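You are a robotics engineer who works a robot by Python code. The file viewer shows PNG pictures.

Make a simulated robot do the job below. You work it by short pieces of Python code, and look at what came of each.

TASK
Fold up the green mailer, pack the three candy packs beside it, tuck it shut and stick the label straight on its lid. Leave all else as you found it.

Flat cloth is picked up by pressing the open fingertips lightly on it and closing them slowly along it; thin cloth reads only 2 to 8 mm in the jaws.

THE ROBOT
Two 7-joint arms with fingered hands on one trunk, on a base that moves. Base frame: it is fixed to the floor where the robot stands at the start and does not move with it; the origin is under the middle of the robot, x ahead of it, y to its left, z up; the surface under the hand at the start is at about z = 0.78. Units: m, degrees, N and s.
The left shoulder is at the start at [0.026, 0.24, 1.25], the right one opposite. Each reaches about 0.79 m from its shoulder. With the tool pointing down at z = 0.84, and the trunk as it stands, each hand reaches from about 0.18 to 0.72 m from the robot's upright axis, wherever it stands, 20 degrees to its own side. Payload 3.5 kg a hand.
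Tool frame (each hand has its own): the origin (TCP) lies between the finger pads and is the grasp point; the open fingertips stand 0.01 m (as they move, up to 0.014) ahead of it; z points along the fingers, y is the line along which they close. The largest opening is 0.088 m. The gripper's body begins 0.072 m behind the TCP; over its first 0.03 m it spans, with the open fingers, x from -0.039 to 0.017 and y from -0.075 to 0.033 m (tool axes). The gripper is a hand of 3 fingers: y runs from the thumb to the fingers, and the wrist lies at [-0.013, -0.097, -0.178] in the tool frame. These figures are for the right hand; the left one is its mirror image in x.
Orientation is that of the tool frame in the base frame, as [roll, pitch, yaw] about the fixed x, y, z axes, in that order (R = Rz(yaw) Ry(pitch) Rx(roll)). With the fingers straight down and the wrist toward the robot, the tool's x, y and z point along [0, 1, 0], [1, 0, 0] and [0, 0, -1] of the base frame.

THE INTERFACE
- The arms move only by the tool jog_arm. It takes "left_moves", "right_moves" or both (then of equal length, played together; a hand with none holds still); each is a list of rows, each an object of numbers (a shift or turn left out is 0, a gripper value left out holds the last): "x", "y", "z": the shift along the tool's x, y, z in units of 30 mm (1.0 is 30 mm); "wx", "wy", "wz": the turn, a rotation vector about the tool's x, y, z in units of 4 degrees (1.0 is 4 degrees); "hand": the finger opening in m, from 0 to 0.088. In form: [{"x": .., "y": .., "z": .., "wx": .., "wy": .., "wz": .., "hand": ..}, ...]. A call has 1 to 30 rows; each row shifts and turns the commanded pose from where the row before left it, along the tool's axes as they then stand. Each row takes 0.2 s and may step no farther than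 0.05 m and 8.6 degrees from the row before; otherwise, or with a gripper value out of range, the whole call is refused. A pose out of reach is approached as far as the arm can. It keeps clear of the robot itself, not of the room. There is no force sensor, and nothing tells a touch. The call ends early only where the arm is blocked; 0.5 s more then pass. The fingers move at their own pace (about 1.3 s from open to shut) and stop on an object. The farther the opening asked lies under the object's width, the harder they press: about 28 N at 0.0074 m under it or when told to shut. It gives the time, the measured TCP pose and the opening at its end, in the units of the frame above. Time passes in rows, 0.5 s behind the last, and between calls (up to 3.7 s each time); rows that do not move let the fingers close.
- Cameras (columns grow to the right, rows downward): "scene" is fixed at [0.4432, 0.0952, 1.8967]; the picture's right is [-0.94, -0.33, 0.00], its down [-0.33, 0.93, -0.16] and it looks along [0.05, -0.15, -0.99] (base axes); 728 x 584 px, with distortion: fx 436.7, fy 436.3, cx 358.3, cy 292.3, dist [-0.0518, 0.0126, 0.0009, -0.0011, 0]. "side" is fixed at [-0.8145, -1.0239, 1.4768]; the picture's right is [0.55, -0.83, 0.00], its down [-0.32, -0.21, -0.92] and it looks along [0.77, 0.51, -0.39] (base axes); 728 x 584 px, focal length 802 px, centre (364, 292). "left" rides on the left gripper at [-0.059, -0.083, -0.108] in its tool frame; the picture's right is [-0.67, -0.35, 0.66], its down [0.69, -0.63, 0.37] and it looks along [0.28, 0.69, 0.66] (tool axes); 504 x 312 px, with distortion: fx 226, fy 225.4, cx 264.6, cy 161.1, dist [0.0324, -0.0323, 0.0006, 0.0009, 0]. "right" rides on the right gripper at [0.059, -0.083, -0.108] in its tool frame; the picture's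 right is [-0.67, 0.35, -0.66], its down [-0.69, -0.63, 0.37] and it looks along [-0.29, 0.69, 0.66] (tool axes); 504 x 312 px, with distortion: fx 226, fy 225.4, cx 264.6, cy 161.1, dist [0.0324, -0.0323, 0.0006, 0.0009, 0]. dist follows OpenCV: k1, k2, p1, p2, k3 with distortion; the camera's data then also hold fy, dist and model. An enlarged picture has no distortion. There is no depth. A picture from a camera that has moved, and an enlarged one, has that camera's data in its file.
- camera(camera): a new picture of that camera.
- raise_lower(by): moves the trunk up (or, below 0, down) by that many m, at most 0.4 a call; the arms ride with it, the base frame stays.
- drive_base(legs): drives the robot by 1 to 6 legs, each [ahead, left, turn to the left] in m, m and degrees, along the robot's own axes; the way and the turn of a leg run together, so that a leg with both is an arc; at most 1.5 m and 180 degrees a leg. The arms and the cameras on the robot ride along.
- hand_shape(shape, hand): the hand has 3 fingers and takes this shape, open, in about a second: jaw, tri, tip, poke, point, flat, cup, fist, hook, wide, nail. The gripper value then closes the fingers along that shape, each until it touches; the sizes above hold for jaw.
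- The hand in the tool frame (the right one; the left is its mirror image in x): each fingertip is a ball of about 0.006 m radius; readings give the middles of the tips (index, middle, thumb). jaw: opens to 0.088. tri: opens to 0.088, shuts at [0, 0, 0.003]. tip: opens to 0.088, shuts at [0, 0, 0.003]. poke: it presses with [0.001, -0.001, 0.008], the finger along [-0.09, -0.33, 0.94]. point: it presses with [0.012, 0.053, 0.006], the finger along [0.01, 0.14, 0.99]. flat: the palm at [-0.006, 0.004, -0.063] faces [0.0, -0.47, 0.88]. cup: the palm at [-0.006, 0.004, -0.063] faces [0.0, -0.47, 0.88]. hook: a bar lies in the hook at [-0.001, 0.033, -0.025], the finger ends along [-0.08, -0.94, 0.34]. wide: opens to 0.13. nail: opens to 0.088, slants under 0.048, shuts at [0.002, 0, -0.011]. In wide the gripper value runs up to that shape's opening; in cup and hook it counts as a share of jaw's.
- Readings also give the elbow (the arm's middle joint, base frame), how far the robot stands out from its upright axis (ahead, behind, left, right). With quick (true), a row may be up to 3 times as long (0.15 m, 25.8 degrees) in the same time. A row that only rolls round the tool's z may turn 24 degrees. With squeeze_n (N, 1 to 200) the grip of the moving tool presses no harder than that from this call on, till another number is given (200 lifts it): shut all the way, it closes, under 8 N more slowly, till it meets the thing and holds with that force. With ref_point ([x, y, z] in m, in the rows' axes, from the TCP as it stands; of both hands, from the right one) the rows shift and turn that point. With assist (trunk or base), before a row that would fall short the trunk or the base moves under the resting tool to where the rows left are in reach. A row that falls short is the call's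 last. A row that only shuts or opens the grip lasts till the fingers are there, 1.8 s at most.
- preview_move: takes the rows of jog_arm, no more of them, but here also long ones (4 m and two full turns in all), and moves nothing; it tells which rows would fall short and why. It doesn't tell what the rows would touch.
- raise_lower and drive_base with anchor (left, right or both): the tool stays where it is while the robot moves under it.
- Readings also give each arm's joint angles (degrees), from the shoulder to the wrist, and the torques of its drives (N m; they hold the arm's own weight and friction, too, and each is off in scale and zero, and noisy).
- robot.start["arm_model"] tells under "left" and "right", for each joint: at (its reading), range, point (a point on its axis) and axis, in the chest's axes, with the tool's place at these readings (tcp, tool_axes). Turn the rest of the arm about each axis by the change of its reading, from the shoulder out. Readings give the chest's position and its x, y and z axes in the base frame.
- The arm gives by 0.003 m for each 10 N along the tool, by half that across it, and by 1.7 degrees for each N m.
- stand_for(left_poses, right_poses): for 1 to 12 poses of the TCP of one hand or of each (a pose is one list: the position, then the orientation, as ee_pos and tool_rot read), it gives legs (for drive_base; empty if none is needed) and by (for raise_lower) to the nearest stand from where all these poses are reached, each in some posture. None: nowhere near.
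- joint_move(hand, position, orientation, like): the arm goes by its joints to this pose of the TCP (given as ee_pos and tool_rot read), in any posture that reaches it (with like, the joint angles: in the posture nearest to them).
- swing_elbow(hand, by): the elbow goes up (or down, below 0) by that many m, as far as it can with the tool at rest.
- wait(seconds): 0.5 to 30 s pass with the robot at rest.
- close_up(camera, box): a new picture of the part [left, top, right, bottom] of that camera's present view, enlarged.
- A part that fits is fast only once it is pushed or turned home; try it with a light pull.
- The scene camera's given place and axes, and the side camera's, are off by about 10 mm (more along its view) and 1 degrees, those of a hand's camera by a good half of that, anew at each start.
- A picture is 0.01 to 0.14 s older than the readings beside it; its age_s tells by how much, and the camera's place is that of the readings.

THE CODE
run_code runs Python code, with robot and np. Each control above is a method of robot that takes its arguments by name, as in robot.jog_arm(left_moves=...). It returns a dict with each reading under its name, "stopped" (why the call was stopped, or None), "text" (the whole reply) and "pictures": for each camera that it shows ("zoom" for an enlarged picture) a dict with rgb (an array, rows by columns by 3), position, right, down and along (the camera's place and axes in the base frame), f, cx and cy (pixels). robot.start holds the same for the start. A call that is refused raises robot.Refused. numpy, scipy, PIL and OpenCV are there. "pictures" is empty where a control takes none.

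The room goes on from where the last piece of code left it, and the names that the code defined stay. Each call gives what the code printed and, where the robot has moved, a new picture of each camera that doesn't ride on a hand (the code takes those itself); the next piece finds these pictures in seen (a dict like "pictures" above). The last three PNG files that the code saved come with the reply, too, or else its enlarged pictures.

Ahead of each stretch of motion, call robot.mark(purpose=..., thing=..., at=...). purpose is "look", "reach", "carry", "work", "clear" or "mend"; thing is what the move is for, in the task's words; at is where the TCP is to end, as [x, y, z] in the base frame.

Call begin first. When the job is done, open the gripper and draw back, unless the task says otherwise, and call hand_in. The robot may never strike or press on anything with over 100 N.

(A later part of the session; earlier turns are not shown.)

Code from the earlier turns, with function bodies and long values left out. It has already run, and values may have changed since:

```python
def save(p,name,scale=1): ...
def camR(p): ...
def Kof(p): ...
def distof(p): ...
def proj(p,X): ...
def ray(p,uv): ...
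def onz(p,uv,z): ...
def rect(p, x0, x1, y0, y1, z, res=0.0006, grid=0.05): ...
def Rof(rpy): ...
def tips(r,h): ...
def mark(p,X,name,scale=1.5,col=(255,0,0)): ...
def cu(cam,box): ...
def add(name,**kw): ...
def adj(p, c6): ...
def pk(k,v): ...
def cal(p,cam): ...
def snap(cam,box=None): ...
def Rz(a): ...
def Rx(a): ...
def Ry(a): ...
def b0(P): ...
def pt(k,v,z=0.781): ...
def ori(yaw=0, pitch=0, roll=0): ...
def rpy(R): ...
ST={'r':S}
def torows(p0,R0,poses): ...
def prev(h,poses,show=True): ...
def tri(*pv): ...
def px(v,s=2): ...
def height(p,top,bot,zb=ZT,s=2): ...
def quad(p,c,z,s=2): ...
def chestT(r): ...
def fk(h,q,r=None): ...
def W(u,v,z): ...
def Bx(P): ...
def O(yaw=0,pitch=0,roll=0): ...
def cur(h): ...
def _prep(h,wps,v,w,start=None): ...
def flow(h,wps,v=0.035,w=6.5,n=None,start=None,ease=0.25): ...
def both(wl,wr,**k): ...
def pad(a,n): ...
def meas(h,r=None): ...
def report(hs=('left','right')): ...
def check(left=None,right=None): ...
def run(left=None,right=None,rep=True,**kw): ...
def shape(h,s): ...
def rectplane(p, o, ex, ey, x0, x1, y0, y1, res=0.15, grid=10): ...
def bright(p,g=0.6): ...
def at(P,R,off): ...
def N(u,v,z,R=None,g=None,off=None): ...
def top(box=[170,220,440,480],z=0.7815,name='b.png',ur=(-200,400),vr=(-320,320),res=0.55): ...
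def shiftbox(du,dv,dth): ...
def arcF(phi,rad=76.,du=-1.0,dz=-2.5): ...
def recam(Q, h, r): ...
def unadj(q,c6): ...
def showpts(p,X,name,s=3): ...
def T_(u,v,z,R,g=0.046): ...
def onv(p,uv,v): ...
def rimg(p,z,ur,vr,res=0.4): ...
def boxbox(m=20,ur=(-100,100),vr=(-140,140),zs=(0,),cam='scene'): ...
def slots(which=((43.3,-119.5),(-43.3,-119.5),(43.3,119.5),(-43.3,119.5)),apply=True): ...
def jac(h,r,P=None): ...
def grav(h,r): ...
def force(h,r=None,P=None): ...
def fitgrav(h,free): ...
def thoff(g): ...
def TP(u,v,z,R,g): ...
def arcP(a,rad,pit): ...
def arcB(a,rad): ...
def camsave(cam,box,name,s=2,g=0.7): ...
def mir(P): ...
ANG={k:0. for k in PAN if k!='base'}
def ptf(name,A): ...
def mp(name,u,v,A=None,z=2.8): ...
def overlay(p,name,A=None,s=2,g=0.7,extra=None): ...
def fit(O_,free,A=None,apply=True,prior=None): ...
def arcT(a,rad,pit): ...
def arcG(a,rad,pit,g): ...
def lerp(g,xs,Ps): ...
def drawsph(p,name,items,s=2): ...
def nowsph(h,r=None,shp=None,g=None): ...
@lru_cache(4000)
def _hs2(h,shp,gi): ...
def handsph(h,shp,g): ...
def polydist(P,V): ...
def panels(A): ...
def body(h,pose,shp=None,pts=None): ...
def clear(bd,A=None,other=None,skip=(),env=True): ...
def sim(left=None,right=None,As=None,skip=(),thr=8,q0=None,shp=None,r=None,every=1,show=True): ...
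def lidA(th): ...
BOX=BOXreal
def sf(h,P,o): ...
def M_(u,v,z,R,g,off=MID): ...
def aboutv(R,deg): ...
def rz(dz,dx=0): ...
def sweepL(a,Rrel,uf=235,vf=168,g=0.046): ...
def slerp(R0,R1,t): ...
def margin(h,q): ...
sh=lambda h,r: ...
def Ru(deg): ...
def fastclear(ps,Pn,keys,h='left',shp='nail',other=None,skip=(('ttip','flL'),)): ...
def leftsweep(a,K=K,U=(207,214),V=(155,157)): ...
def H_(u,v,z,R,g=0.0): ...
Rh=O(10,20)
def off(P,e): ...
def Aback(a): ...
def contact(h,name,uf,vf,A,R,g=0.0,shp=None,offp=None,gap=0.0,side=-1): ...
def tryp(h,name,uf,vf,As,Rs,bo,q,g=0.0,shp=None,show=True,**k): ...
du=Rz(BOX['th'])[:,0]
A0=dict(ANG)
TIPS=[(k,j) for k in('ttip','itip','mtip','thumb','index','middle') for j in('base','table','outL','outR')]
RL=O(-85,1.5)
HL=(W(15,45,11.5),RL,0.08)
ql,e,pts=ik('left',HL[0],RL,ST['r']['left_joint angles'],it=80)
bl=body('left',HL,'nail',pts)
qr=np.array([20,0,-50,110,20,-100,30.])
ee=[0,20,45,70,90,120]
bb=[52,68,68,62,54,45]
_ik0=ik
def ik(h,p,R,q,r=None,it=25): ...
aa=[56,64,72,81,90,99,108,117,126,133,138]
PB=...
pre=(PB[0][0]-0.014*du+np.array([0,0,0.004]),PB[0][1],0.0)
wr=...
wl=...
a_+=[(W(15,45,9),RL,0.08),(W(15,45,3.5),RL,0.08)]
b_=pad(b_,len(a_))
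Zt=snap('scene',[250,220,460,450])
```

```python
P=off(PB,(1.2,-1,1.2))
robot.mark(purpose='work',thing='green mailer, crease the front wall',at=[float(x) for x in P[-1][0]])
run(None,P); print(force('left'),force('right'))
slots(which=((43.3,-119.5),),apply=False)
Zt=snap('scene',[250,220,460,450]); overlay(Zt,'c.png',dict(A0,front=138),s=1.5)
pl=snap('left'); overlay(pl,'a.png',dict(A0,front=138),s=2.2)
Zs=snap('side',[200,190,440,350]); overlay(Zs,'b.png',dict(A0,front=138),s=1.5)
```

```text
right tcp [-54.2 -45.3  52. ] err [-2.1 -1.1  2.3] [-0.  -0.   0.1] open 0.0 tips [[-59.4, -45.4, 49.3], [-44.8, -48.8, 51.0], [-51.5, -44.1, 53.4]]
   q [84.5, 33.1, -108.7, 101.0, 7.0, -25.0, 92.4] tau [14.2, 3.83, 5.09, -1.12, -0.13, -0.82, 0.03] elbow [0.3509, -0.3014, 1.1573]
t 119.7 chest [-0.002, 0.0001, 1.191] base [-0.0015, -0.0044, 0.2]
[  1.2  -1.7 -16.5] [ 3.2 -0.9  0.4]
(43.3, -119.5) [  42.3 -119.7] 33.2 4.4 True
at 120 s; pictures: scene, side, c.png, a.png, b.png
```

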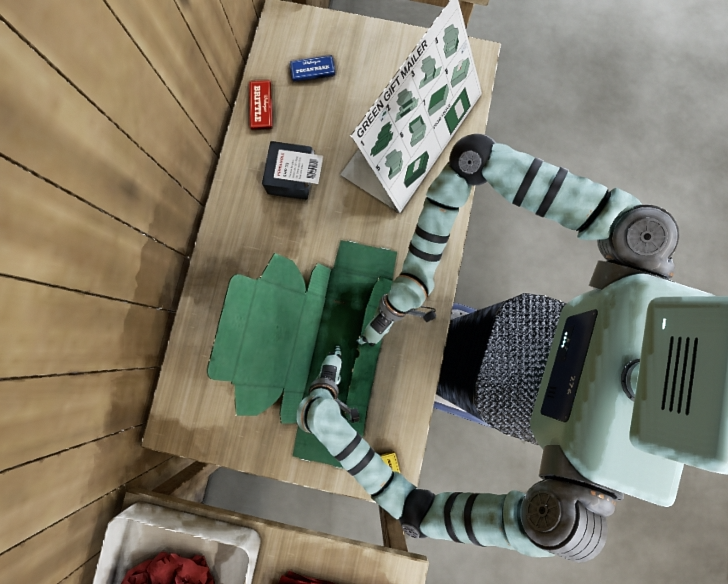

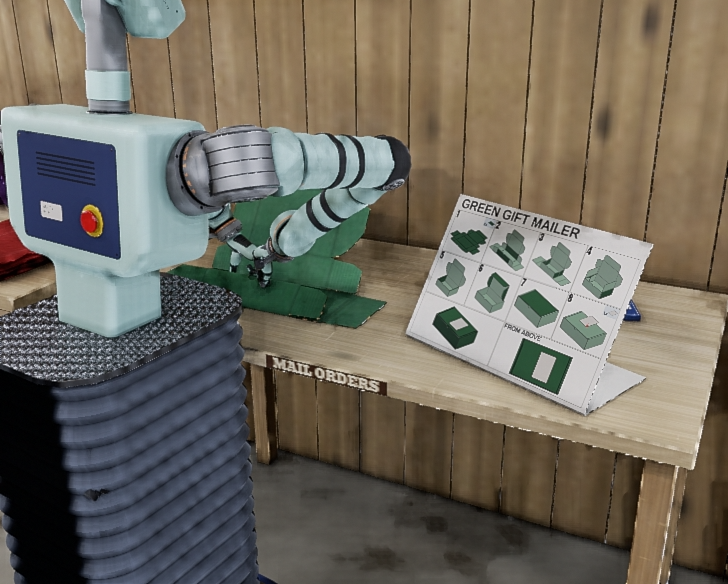

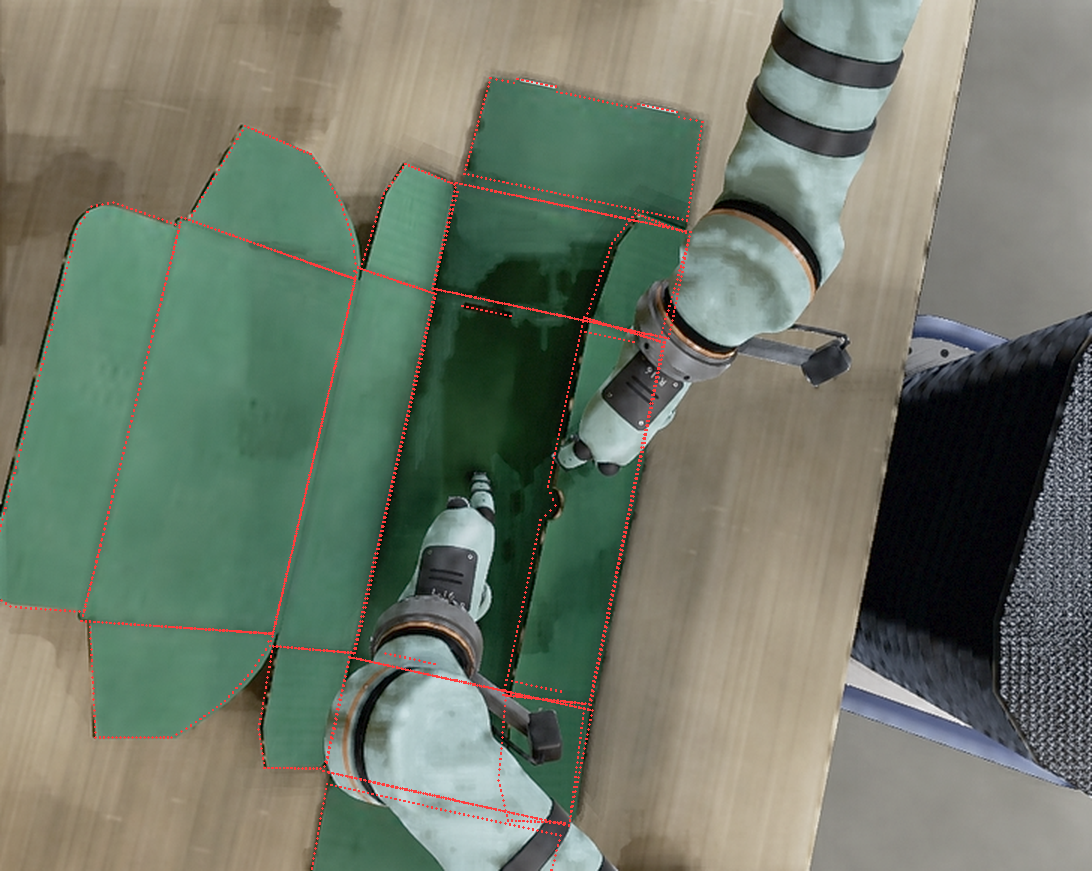

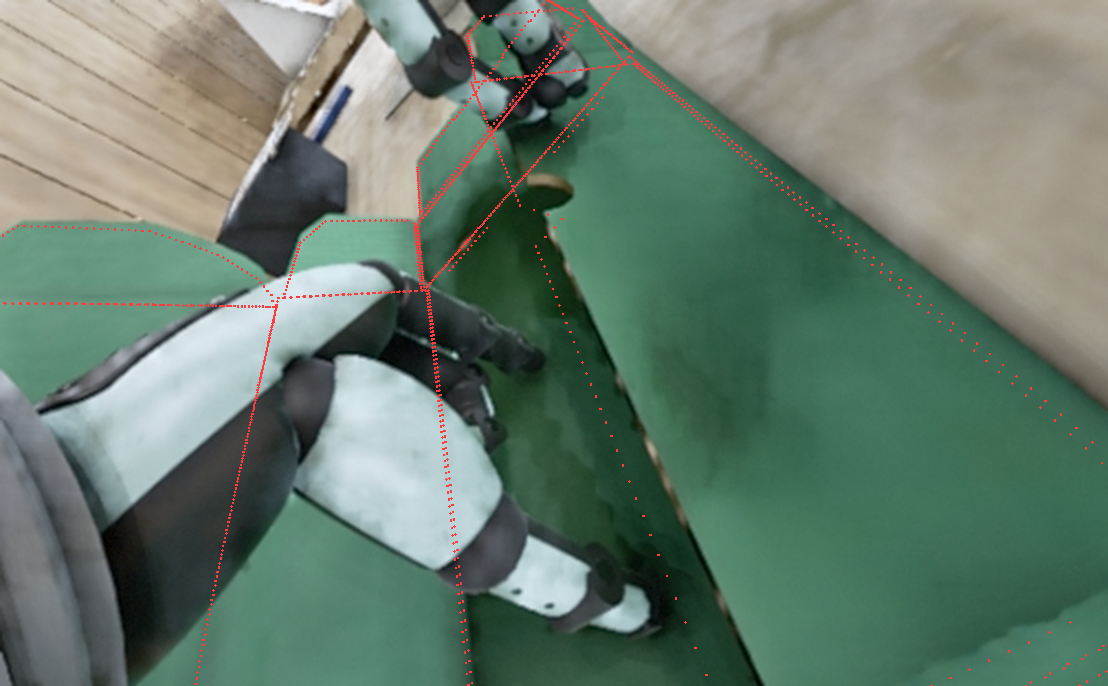

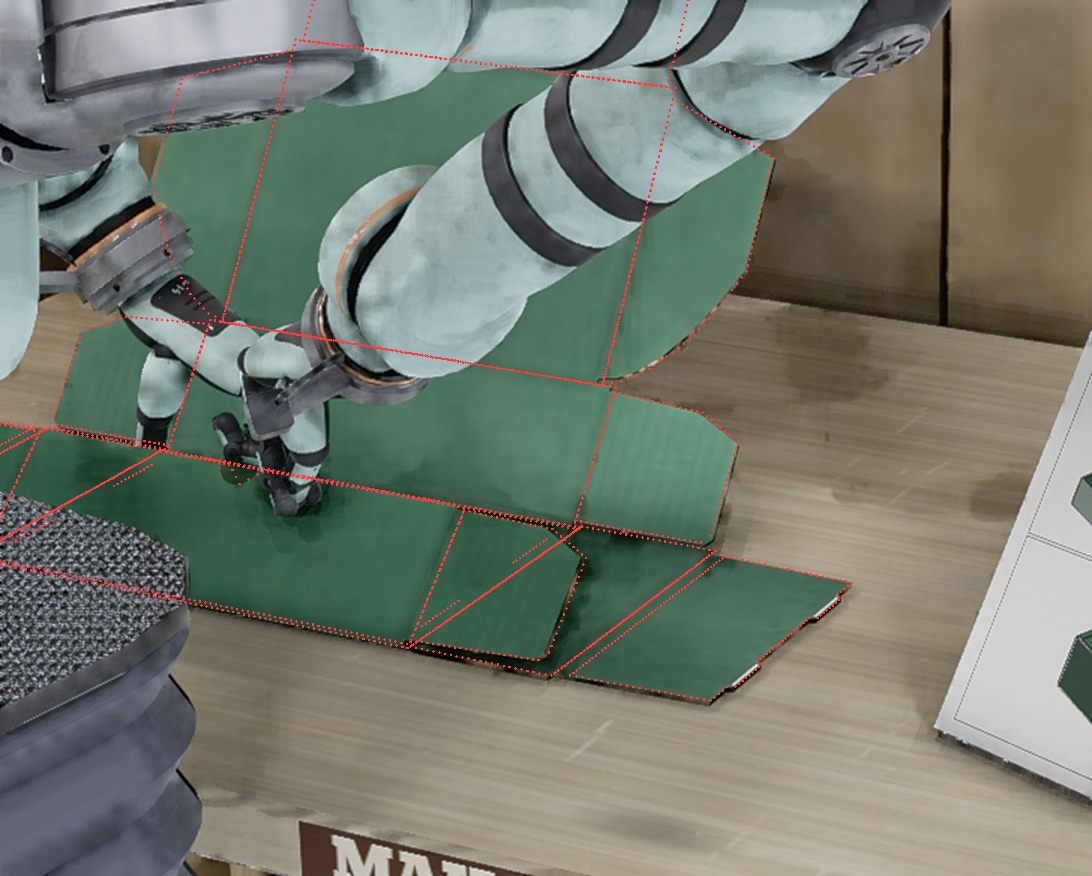

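```python
A1=dict(A0,front=70)
pm=meas('left'); bl=body('left',(pm[0],pm[1],0.08),'nail',fk('left',ST['r']['left_joint angles'])[2])
ee=[0,8,22,38,55,72,90,108]; bb=[51.5,62,68,68,66,62,56,50]
Rs=[O(y,p,r_) for y,p,r_ in[(12,0,36),(12,0,36),(15,2,35),(20,4,33),(26,6,30),(32,8,26),(38,10,22),(44,10,18)]]
AsE=[dict(A1,ebR=e_,back=b_) for e_,b_ in zip(ee,bb)]
PE=tryp('right','ebR',[124,124,122,120,118,116,115,114],-184,AsE,Rs,bl,np.array([75,15,-100,70,10,-50,100.]))
```

```text
0 ('thumb', [137, -209, -4], 36) [136, -185, 13] err 0 [77, 14, -136, 21, 26, 42, 120] [(-1.1, 'mtip', 'table'), (39.4, 'ttip', 'outR')]
8 ('thumb', [139, -208, -5], 27) [117, -188, 32] err 0 [84, 25, -129, 46, 32, 29, 112] [(17.0, 'mtip', 'table'), (31.3, 'ttip', 'outR')]
22 ('thumb', [135, -206, -6], 18) [91, -187, 42] err 0 [85, 34, -122, 61, 35, 20, 104] [(28.1, 'mtip', 'table'), (29.1, 'mtip', 'outR')]
38 ('thumb', [129, -203, -8], 12) [70, -179, 49] err 0 [85, 37, -118, 69, 34, 16, 98] [(28.7, 'index', 'flR'), (32.0, 'mtip', 'outR')]
55 ('itip', [121, -177, -6], 12) [57, -169, 53] err 0 [85, 38, -117, 73, 32, 14, 95] [(30.3, 'index', 'flR'), (37.1, 'mtip', 'outR')]
72 ('itip', [119, -180, -6], 15) [51, -157, 58] err 0 [86, 38, -116, 75, 30, 12, 92] [(35.8, 'middle', 'flR'), (42.5, 'mtip', 'outR')]
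90 ('itip', [117, -183, -7], 16) [50, -140, 64] err 0 [88, 37, -116, 75, 28, 12, 89] [(44.1, 'mtip', 'back'), (45.7, 'middle', 'flR')]
108 ('itip', [115, -186, -6], 16) [55, -121, 68] err 0 [91, 32, -119, 72, 25, 15, 89] [(43.4, 'mtip', 'back'), (50.4, 'middle', 'flR')]
at 120 s; pictures: none, as the robot has not moved
```

```python
c0=cur('right'); nd=Rz(BOX['th'])@np.array([0.68,0,-0.73])
deep=[(c0[0]+0.0025*nd,c0[1],0.0),(c0[0]+0.005*nd,c0[1],0.0),(c0[0]+0.005*nd,c0[1],0.0)]
back=off([PB[i] for i in(9,7,5,4,3,2)],(0,-1,1.2))
PEk=[(W(136,-183,34),O(12,0,36),0.0),(W(117,-185,38),O(12,0,36),0.0),(W(92,-185,44),O(15,2,35),0.0),(W(70,-179,49),O(20,4,33),0.0),(W(54,-168,53),O(26,6,30),0.0),(W(46,-155,57),O(32,8,26),0.0),(W(45,-138,62),O(38,10,22),0.0),(W(52,-118,66),O(44,10,18),0.0)]
trav=flow('right',[(W(-134,-52,58),back[-1][1],0.0),(W(-124,-85,104),aboutv(O(52,10,8),10),0.0),(W(-10,-185,108),O(28,4,26),0.0),(W(105,-228,76),O(14,0,35),0.0),(W(143,-208,40),O(12,0,36),0.0),(W(145,-187,34),O(12,0,36),0.0)],start=back[-1],v=0.04)
ear=flow('right',PEk,start=trav[-1],v=0.016)
full=deep+back+trav+ear; print(len(deep+back),len(trav),len(ear),check(None,full))
sim(None,deep+back+trav,A1,skip=[('l','*','*')]+[('r',k,'front') for k in('mtip','itip','ttip')],thr=14)
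for bw in(60,75,88):
    print(bw,[min([c for c in clear(body('right',p_,'jaw'),dict(A1,back=bw,ebR=90),bl,[('*','ebR')])])[::2] for p_ in ear[2::2]])
```

```text
9 16 12 True
4  R thumb/front:13
5  R thumb/front:-3
6  R thumb/front:-6
7  R middle/front:-4
8  R middle/front:-2
9  R middle/front:9
10  R middle/front:11
24  R thumb/ebR:8
{'left': [33.0, 30.0, -26.0, 80.0, 94.0, -83.0, -34.0], 'right': [80.0, 16.0, -135.0, 23.0, 25.0, 42.0, 122.0]}
60 [(24.1, 'table'), (30.1, 'outR'), (35.5, 'outR'), (42.5, 'flR'), (40.8, 'back')]
75 [(24.1, 'table'), (30.1, 'outR'), (19.3, 'flR'), (14.7, 'flR'), (13.0, 'flR')]
88 [(24.1, 'table'), (30.1, 'outR'), (14.3, 'flR'), (-2.8, 'flR'), (-10.6, 'flR')]
at 120 s; pictures: scene, side
```

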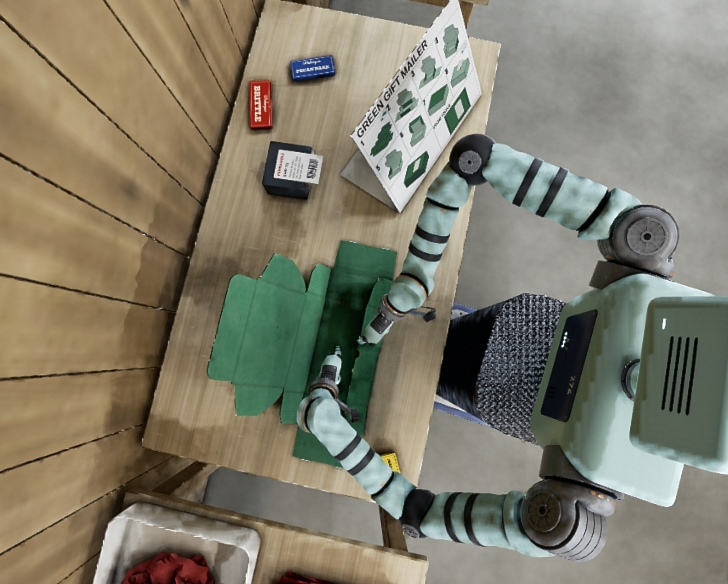

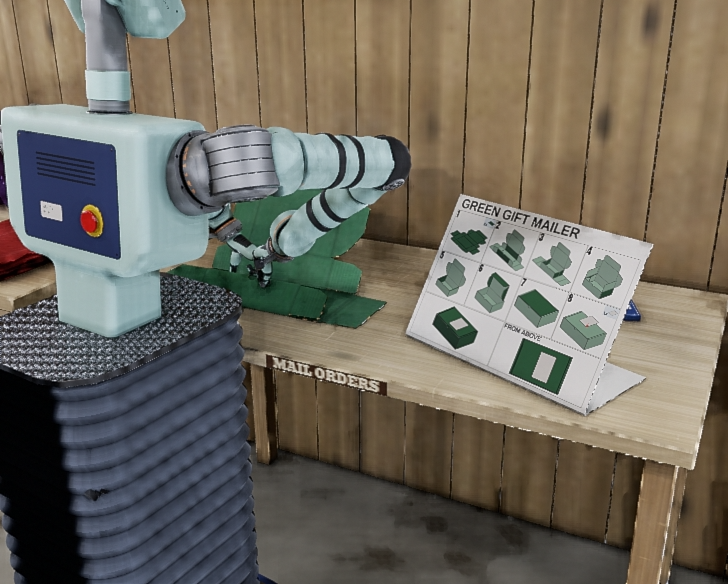

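```python
robot.mark(purpose='work',thing='green mailer, crease the front wall',at=[float(x) for x in deep[-1][0]])
run(None,deep[:2],rep=False); print(force('right'))
robot.mark(purpose='reach',thing='green mailer, right back ear',at=[float(x) for x in trav[-1][0]])
run(None,back+trav)
Zt=snap('scene',[230,220,440,450]); overlay(Zt,'c.png',A1,s=1.5)
Zs=snap('side',[200,190,440,350]); overlay(Zs,'b.png',A1,s=1.5)
```

```text
[ 5.  -1.2 -4.2]
right tcp [ 144.  -187.1   38.3] err [-1.  -0.1  4.3] [ 0.1 -0.2  0. ] open 0.0 tips [[140.2, -183.1, 40.0], [146.9, -193.6, 30.7], [146.9, -188.4, 37.8]]
   q [81.2, 20.3, -127.6, 31.1, 19.5, 37.0, 121.8] tau [16.58, 4.3, 2.61, -3.34, 0.33, -0.1, 0.07] elbow [0.3468, -0.2495, 1.1109]
t 125.3 chest [0.0003, 0.0001, 1.1909] base [-0.0015, -0.0044, 0.2]
at 125 s; pictures: scene, side, c.png, b.png
```

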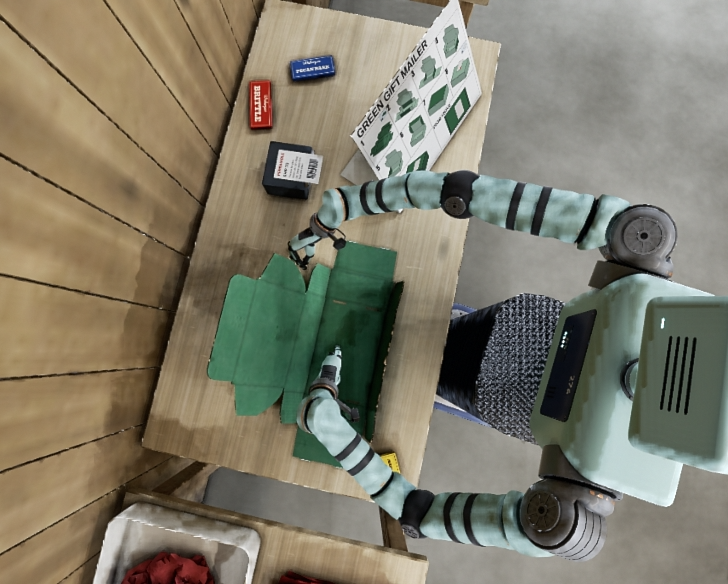

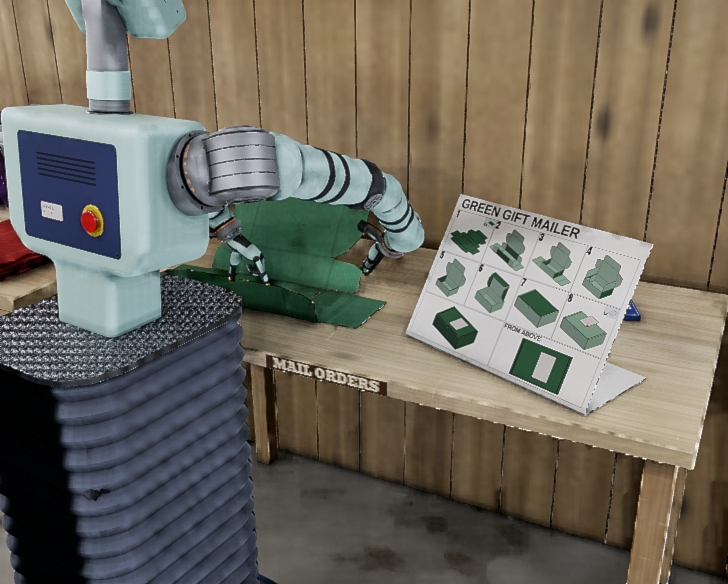

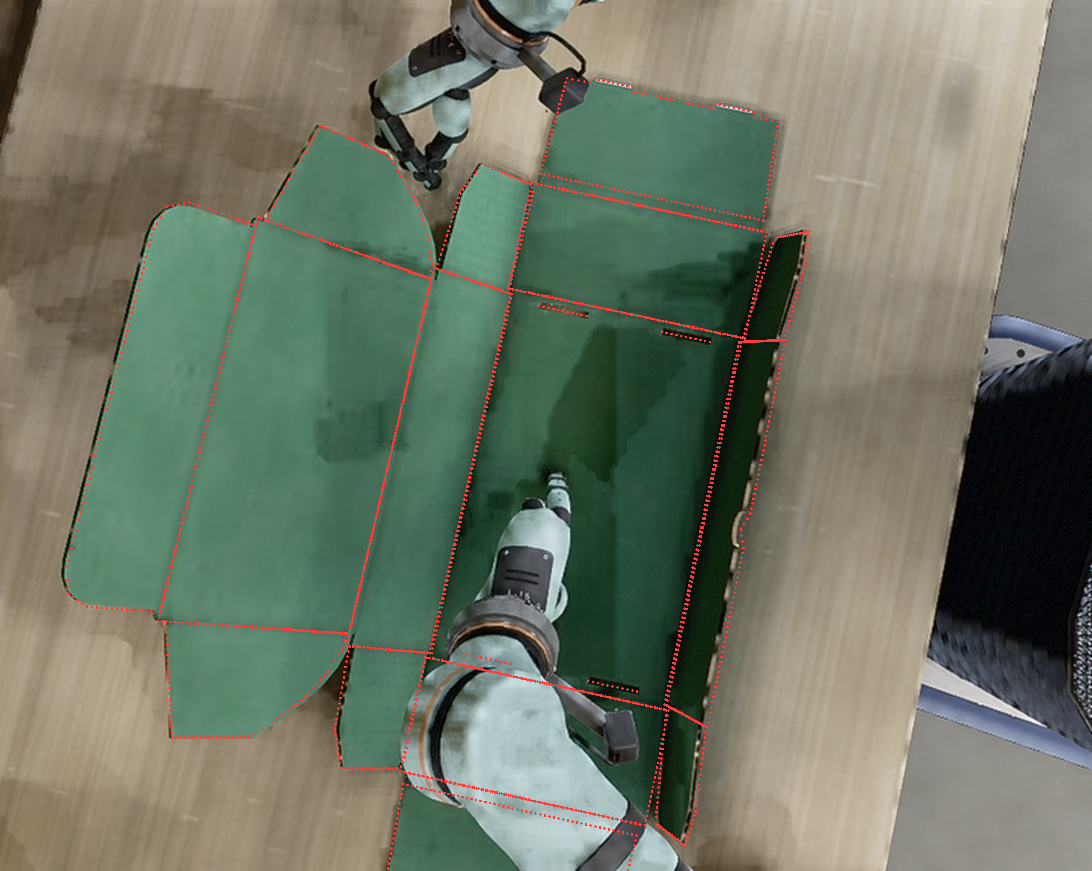

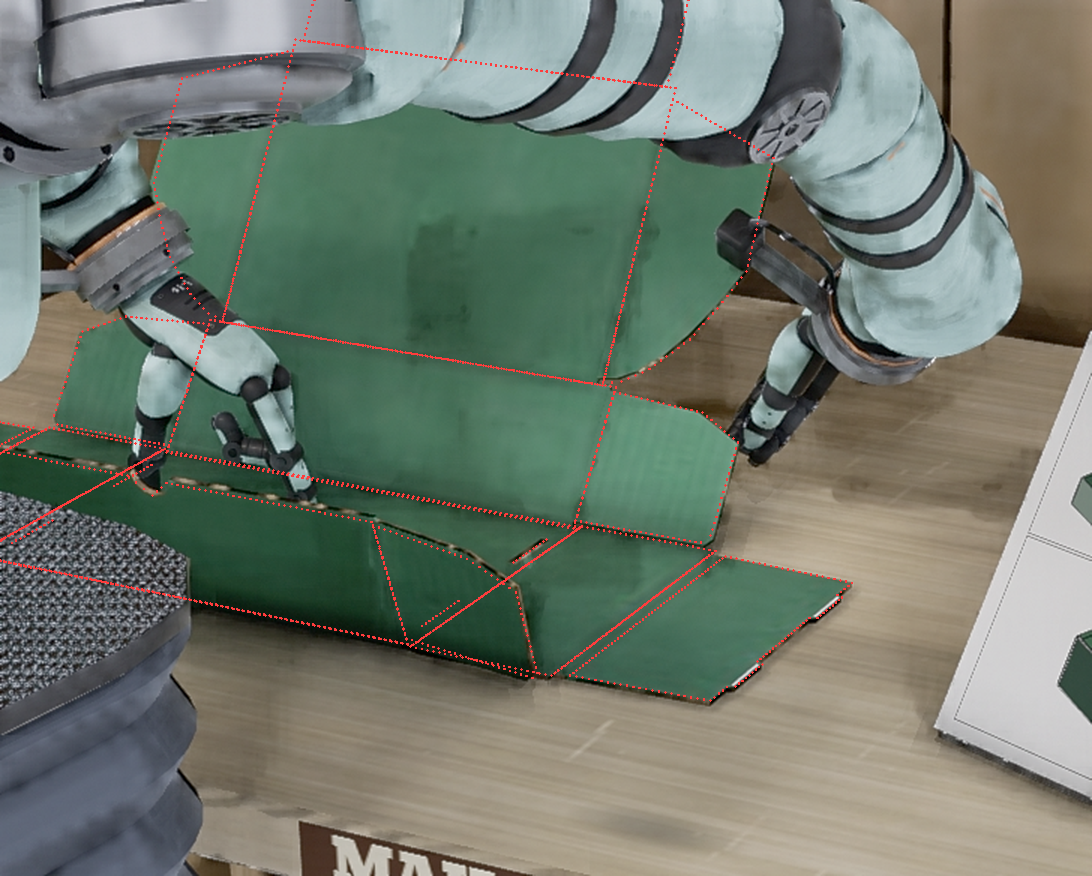

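```python
ANG['front']=72
ear=flow('right',off(PEk,(-1,0,4)),v=0.016)
robot.mark(purpose='work',thing='green mailer, fold the right back ear in',at=[float(x) for x in ear[-1][0]])
run(None,ear); print(force('right'),force('left'))
A1=dict(ANG,ebR=105,back=50)
Zt=snap('scene',[230,220,440,450]); overlay(Zt,'c.png',A1,s=1.5)
Zs=snap('side',[220,170,460,350]); overlay(Zs,'b.png',A1,s=1.5)
pl=snap('left'); overlay(pl,'a.png',A1,s=2.2)
```

```text
right tcp [  50.9 -118.6   64.4] err [-2.1 -0.6  2.4] [-0.   0.1 -0.1] open 0.0 tips [[45.4, -116.7, 64.1], [58.5, -123.8, 59.5], [54.1, -118.4, 64.9]]
   q [88.9, 34.1, -115.3, 74.1, 14.6, 12.0, 97.4] tau [15.39, 2.64, 5.11, -1.54, 0.08, 0.11, 0.09] elbow [0.3544, -0.2996, 1.177]
t 128.8 chest [-0.0001, 0.0001, 1.1909] base [-0.0015, -0.0044, 0.2]
[ 0.7  1.4 -0.1] [  2.2  -2.3 -20. ]
at 133 s; pictures: scene, side, c.png, b.png, a.png
```

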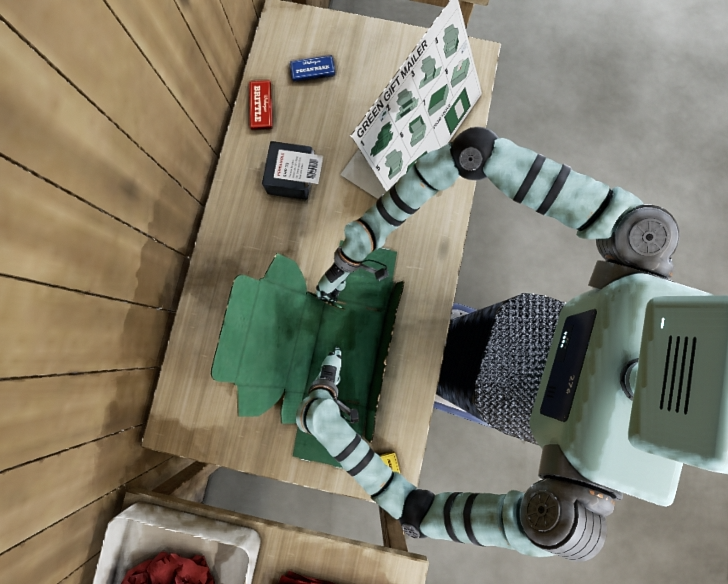

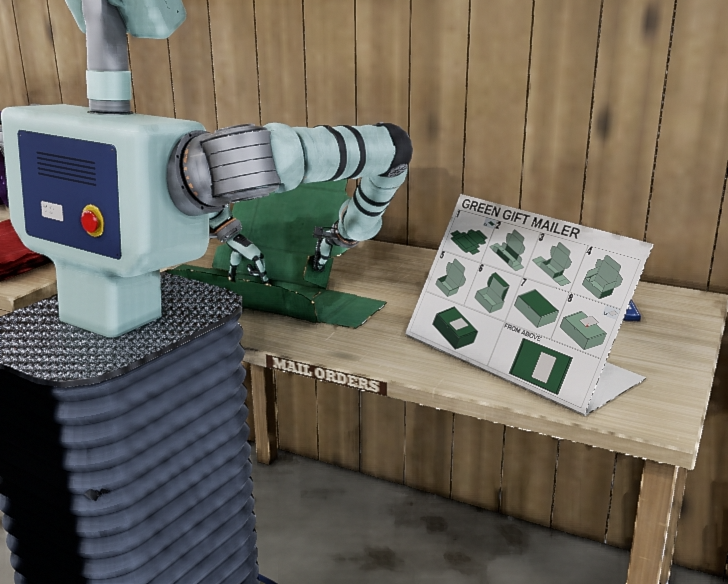

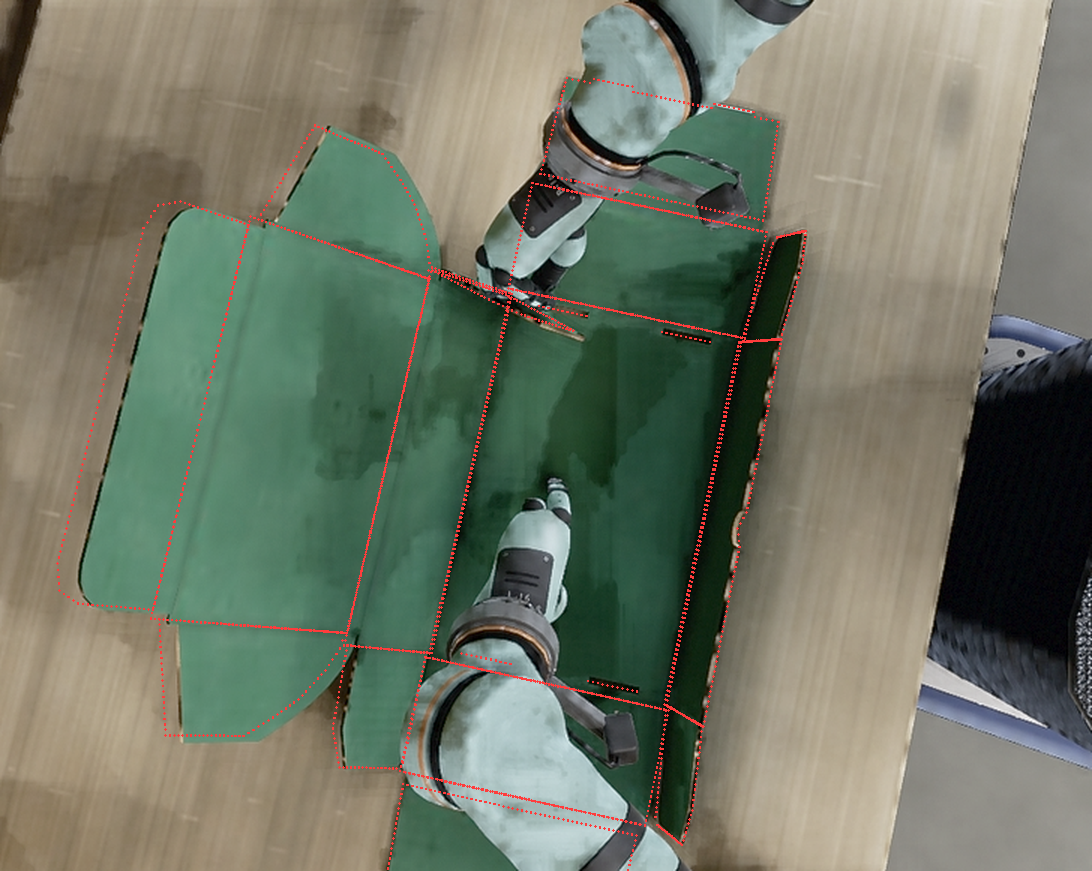

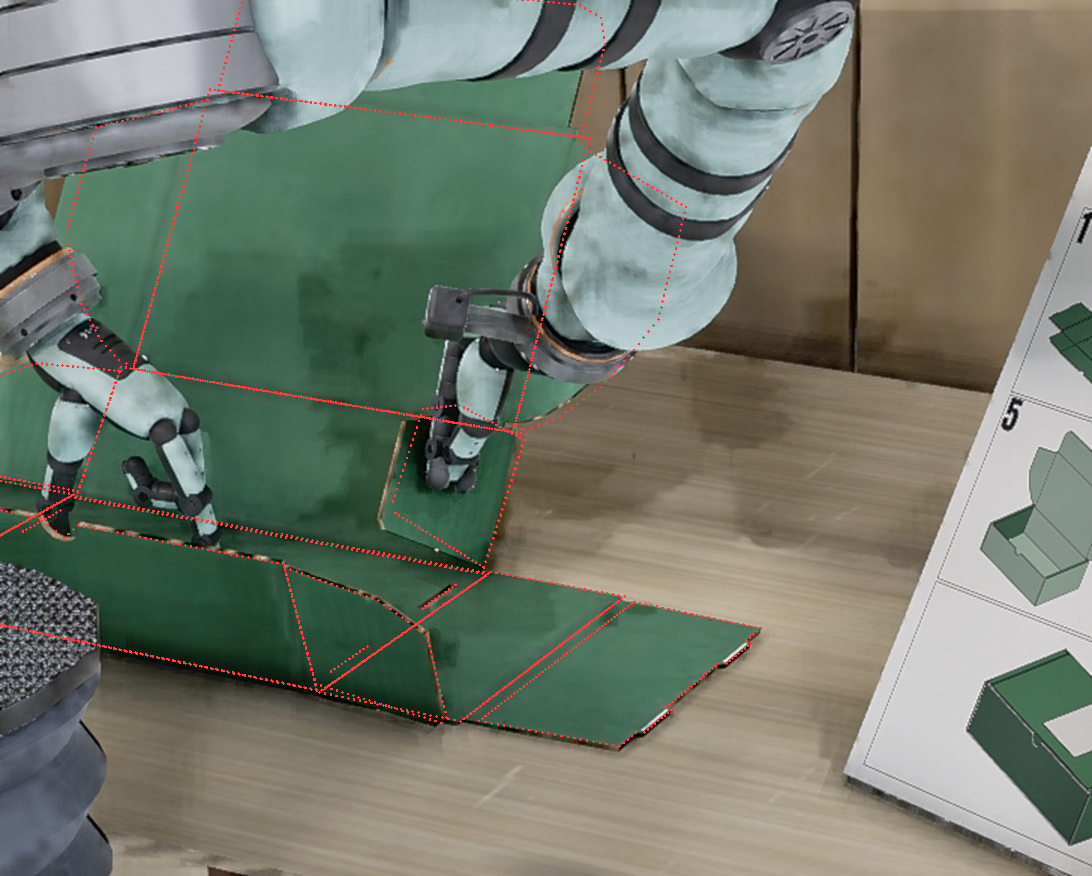

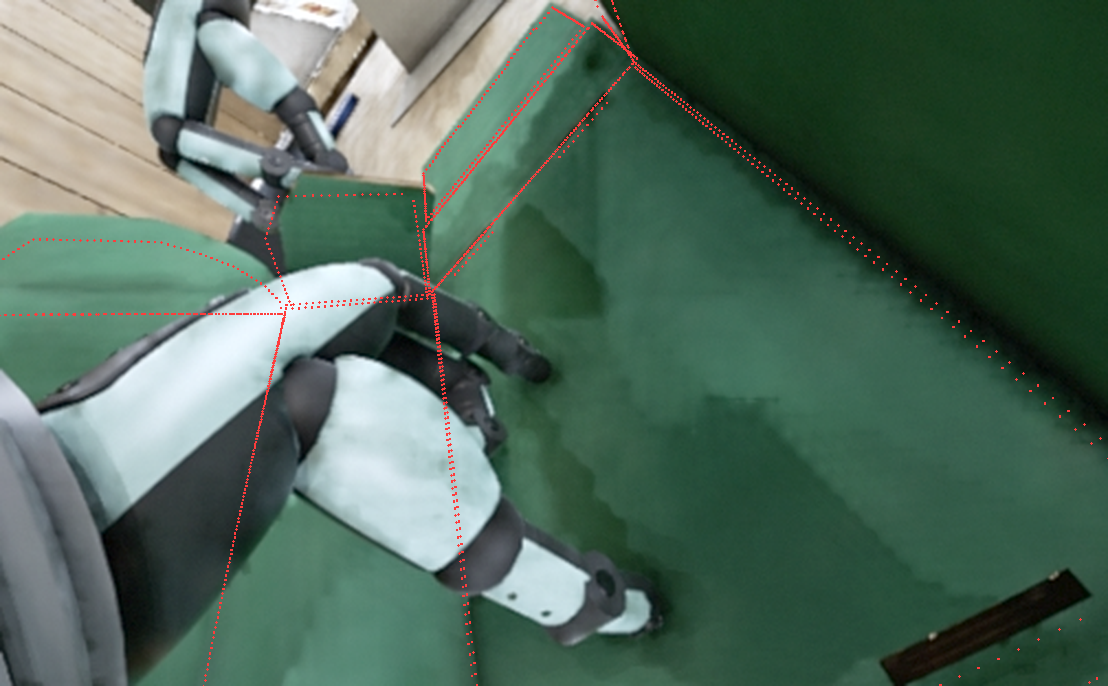

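```python
report(('left',))
Rs_=aboutv(O(88,0),3)
w1=[(W(47,-142,66),O(52,10,15),0.0),(W(49,-168,73),O(62,10,10),0.0),(W(52,-188,95),O(72,8,6),0.0),(W(55,-174,112),O(82,4,2),0.04),(W(57,-158,94),Rs_,0.062),(W(57,-151,56),Rs_,0.055)]
w2=[(W(57,-142,47),Rs_,0.045),(W(57,-132,41),Rs_,0.033),(W(57,-124,37),Rs_,0.021),(W(57,-121,34),Rs_,0.016),(W(57,-121,30),Rs_,0.016)]
w3=[(W(50,-121,26),Rs_,0.016),(W(39,-120,22.5),Rs_,0.016),(W(27,-119,18),Rs_,0.016),(W(16,-119,14.5),Rs_,0.016)]
p1=flow('right',off(w1,(-2,-0.5,2.4)),v=0.025); p2=off(w2,(-2,-0.5,2.4)); p3=off(w3,(-2,-0.5,2.4))
print(len(p1),check(None,p1+p2+p3))
A2=dict(ANG,back=52,ebR=50)
sim(None,p1,A2,skip=[('l','*','*')],thr=10)
for ps,(b_,e_) in zip(w2[3:]+w3,[(53,86),(53,86),(60,88),(68,90),(77,90),(84,90)]):
    print(b_,clear(body('right',ps,'jaw'),dict(ANG,back=b_,ebR=e_),bl,TIPS)[:4])
print(clear(body('right',(W(16,-119,11),Rs_,0.085),'jaw'),dict(ANG,back=84,ebR=90),bl,TIPS)[:4])
```

```text
left tcp [14.2 39.8 13.1] err [-0.8 -5.2  9.6] [ 0.  -0.2  0.1] open 0.0735 tips [[17.5, -0.1, 10.0], [20.5, 45.4, 52.3], [10.1, 87.7, 10.9]]
   q [32.9, 31.0, -26.1, 82.6, 93.8, -83.5, -30.8] tau [3.85, 3.36, -0.57, -1.22, -1.13, -0.75, -0.27] elbow [0.213, 0.3656, 0.9683]
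t 128.8 chest [-0.0001, 0.0001, 1.1909] base [-0.0015, -0.0044, 0.2]
12 True
2  R mtip/ebR:5
3  R mtip/ebR:-3
4  R mtip/ebR:-4
5  R mtip/ebR:6
10  R ttip/ebR:7
11  R thumb/ebR:1
{'left': [33.0, 31.0, -26.0, 80.0, 94.0, -83.0, -34.0], 'right': [93.0, 24.0, -124.0, 54.0, -15.0, 46.0, 70.0]}
53 [(1.2, 'ttip', 'ebR'), (21.4, 'mtip', 'back'), (48.1, 'middle', 'lid'), (52.0, 'middle', 'flR')]
53 [(1.2, 'thumb', 'ebR'), (19.0, 'mtip', 'back'), (48.1, 'middle', 'lid'), (52.0, 'middle', 'flR')]
60 [(2.1, 'palm', 'ebR'), (21.4, 'mtip', 'back'), (46.9, 'middle', 'lid'), (50.9, 'middle', 'flR')]
68 [(1.9, 'palm', 'ebR'), (28.9, 'mtip', 'back'), (43.7, 'ring', 'flR'), (48.1, 'middle', 'lid')]
77 [(2.2, 'ttip', 'ebR'), (33.7, 'ring', 'flR'), (38.4, 'mtip', 'back'), (48.3, 'middle', 'lid')]
84 [(1.8, 'ttip', 'ebR'), (28.1, 'ring', 'flR'), (47.2, 'middle', 'back'), (49.4, 'ring', 'lid')]
[(2.8, 'palm', 'ebR'), (27.9, 'ttip', 'topR'), (28.2, 'ring', 'flR'), (35.3, 'ttip', 'inR')]
at 135 s; pictures: scene, side
```

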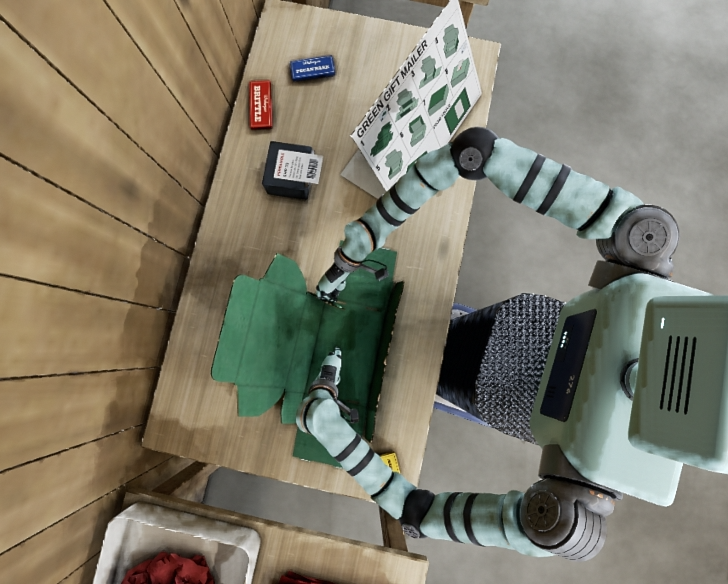

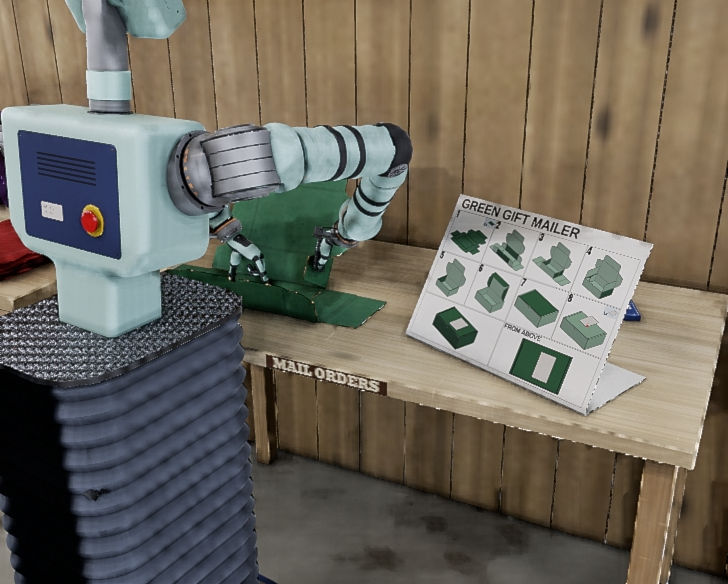

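```python
robot.mark(purpose='reach',thing='green mailer, right back ear',at=[float(x) for x in p1[-1][0]])
run(None,p1); print(force('right'))
Zt=snap('scene',[230,220,440,450]); overlay(Zt,'c.png',A2,s=1.5)
pr=snap('right'); overlay(pr,'a.png',A2,s=2.2)
pl=snap('left'); overlay(pl,'b.png',A2,s=2.2)
```

```text
right tcp [  58.8 -151.5   55.9] err [-0.2 -1.   2.3] [ 0.  -0.2 -0. ] open 0.0462 tips [[54.7, -120.3, 53.3], [69.6, -119.7, 53.8], [57.9, -183.0, 52.3]]
   q [93.6, 25.6, -123.6, 56.8, -15.0, 44.3, 70.4] tau [16.58, 3.7, 3.87, -2.62, 0.3, -0.15, 0.14] elbow [0.3632, -0.2533, 1.1895]
t 138.4 chest [0.0005, 0.0002, 1.1908] base [-0.0015, -0.0044, 0.2]
[ 0.5 -0.1  1.1]
at 142 s; pictures: scene, side, c.png, a.png, b.png
```

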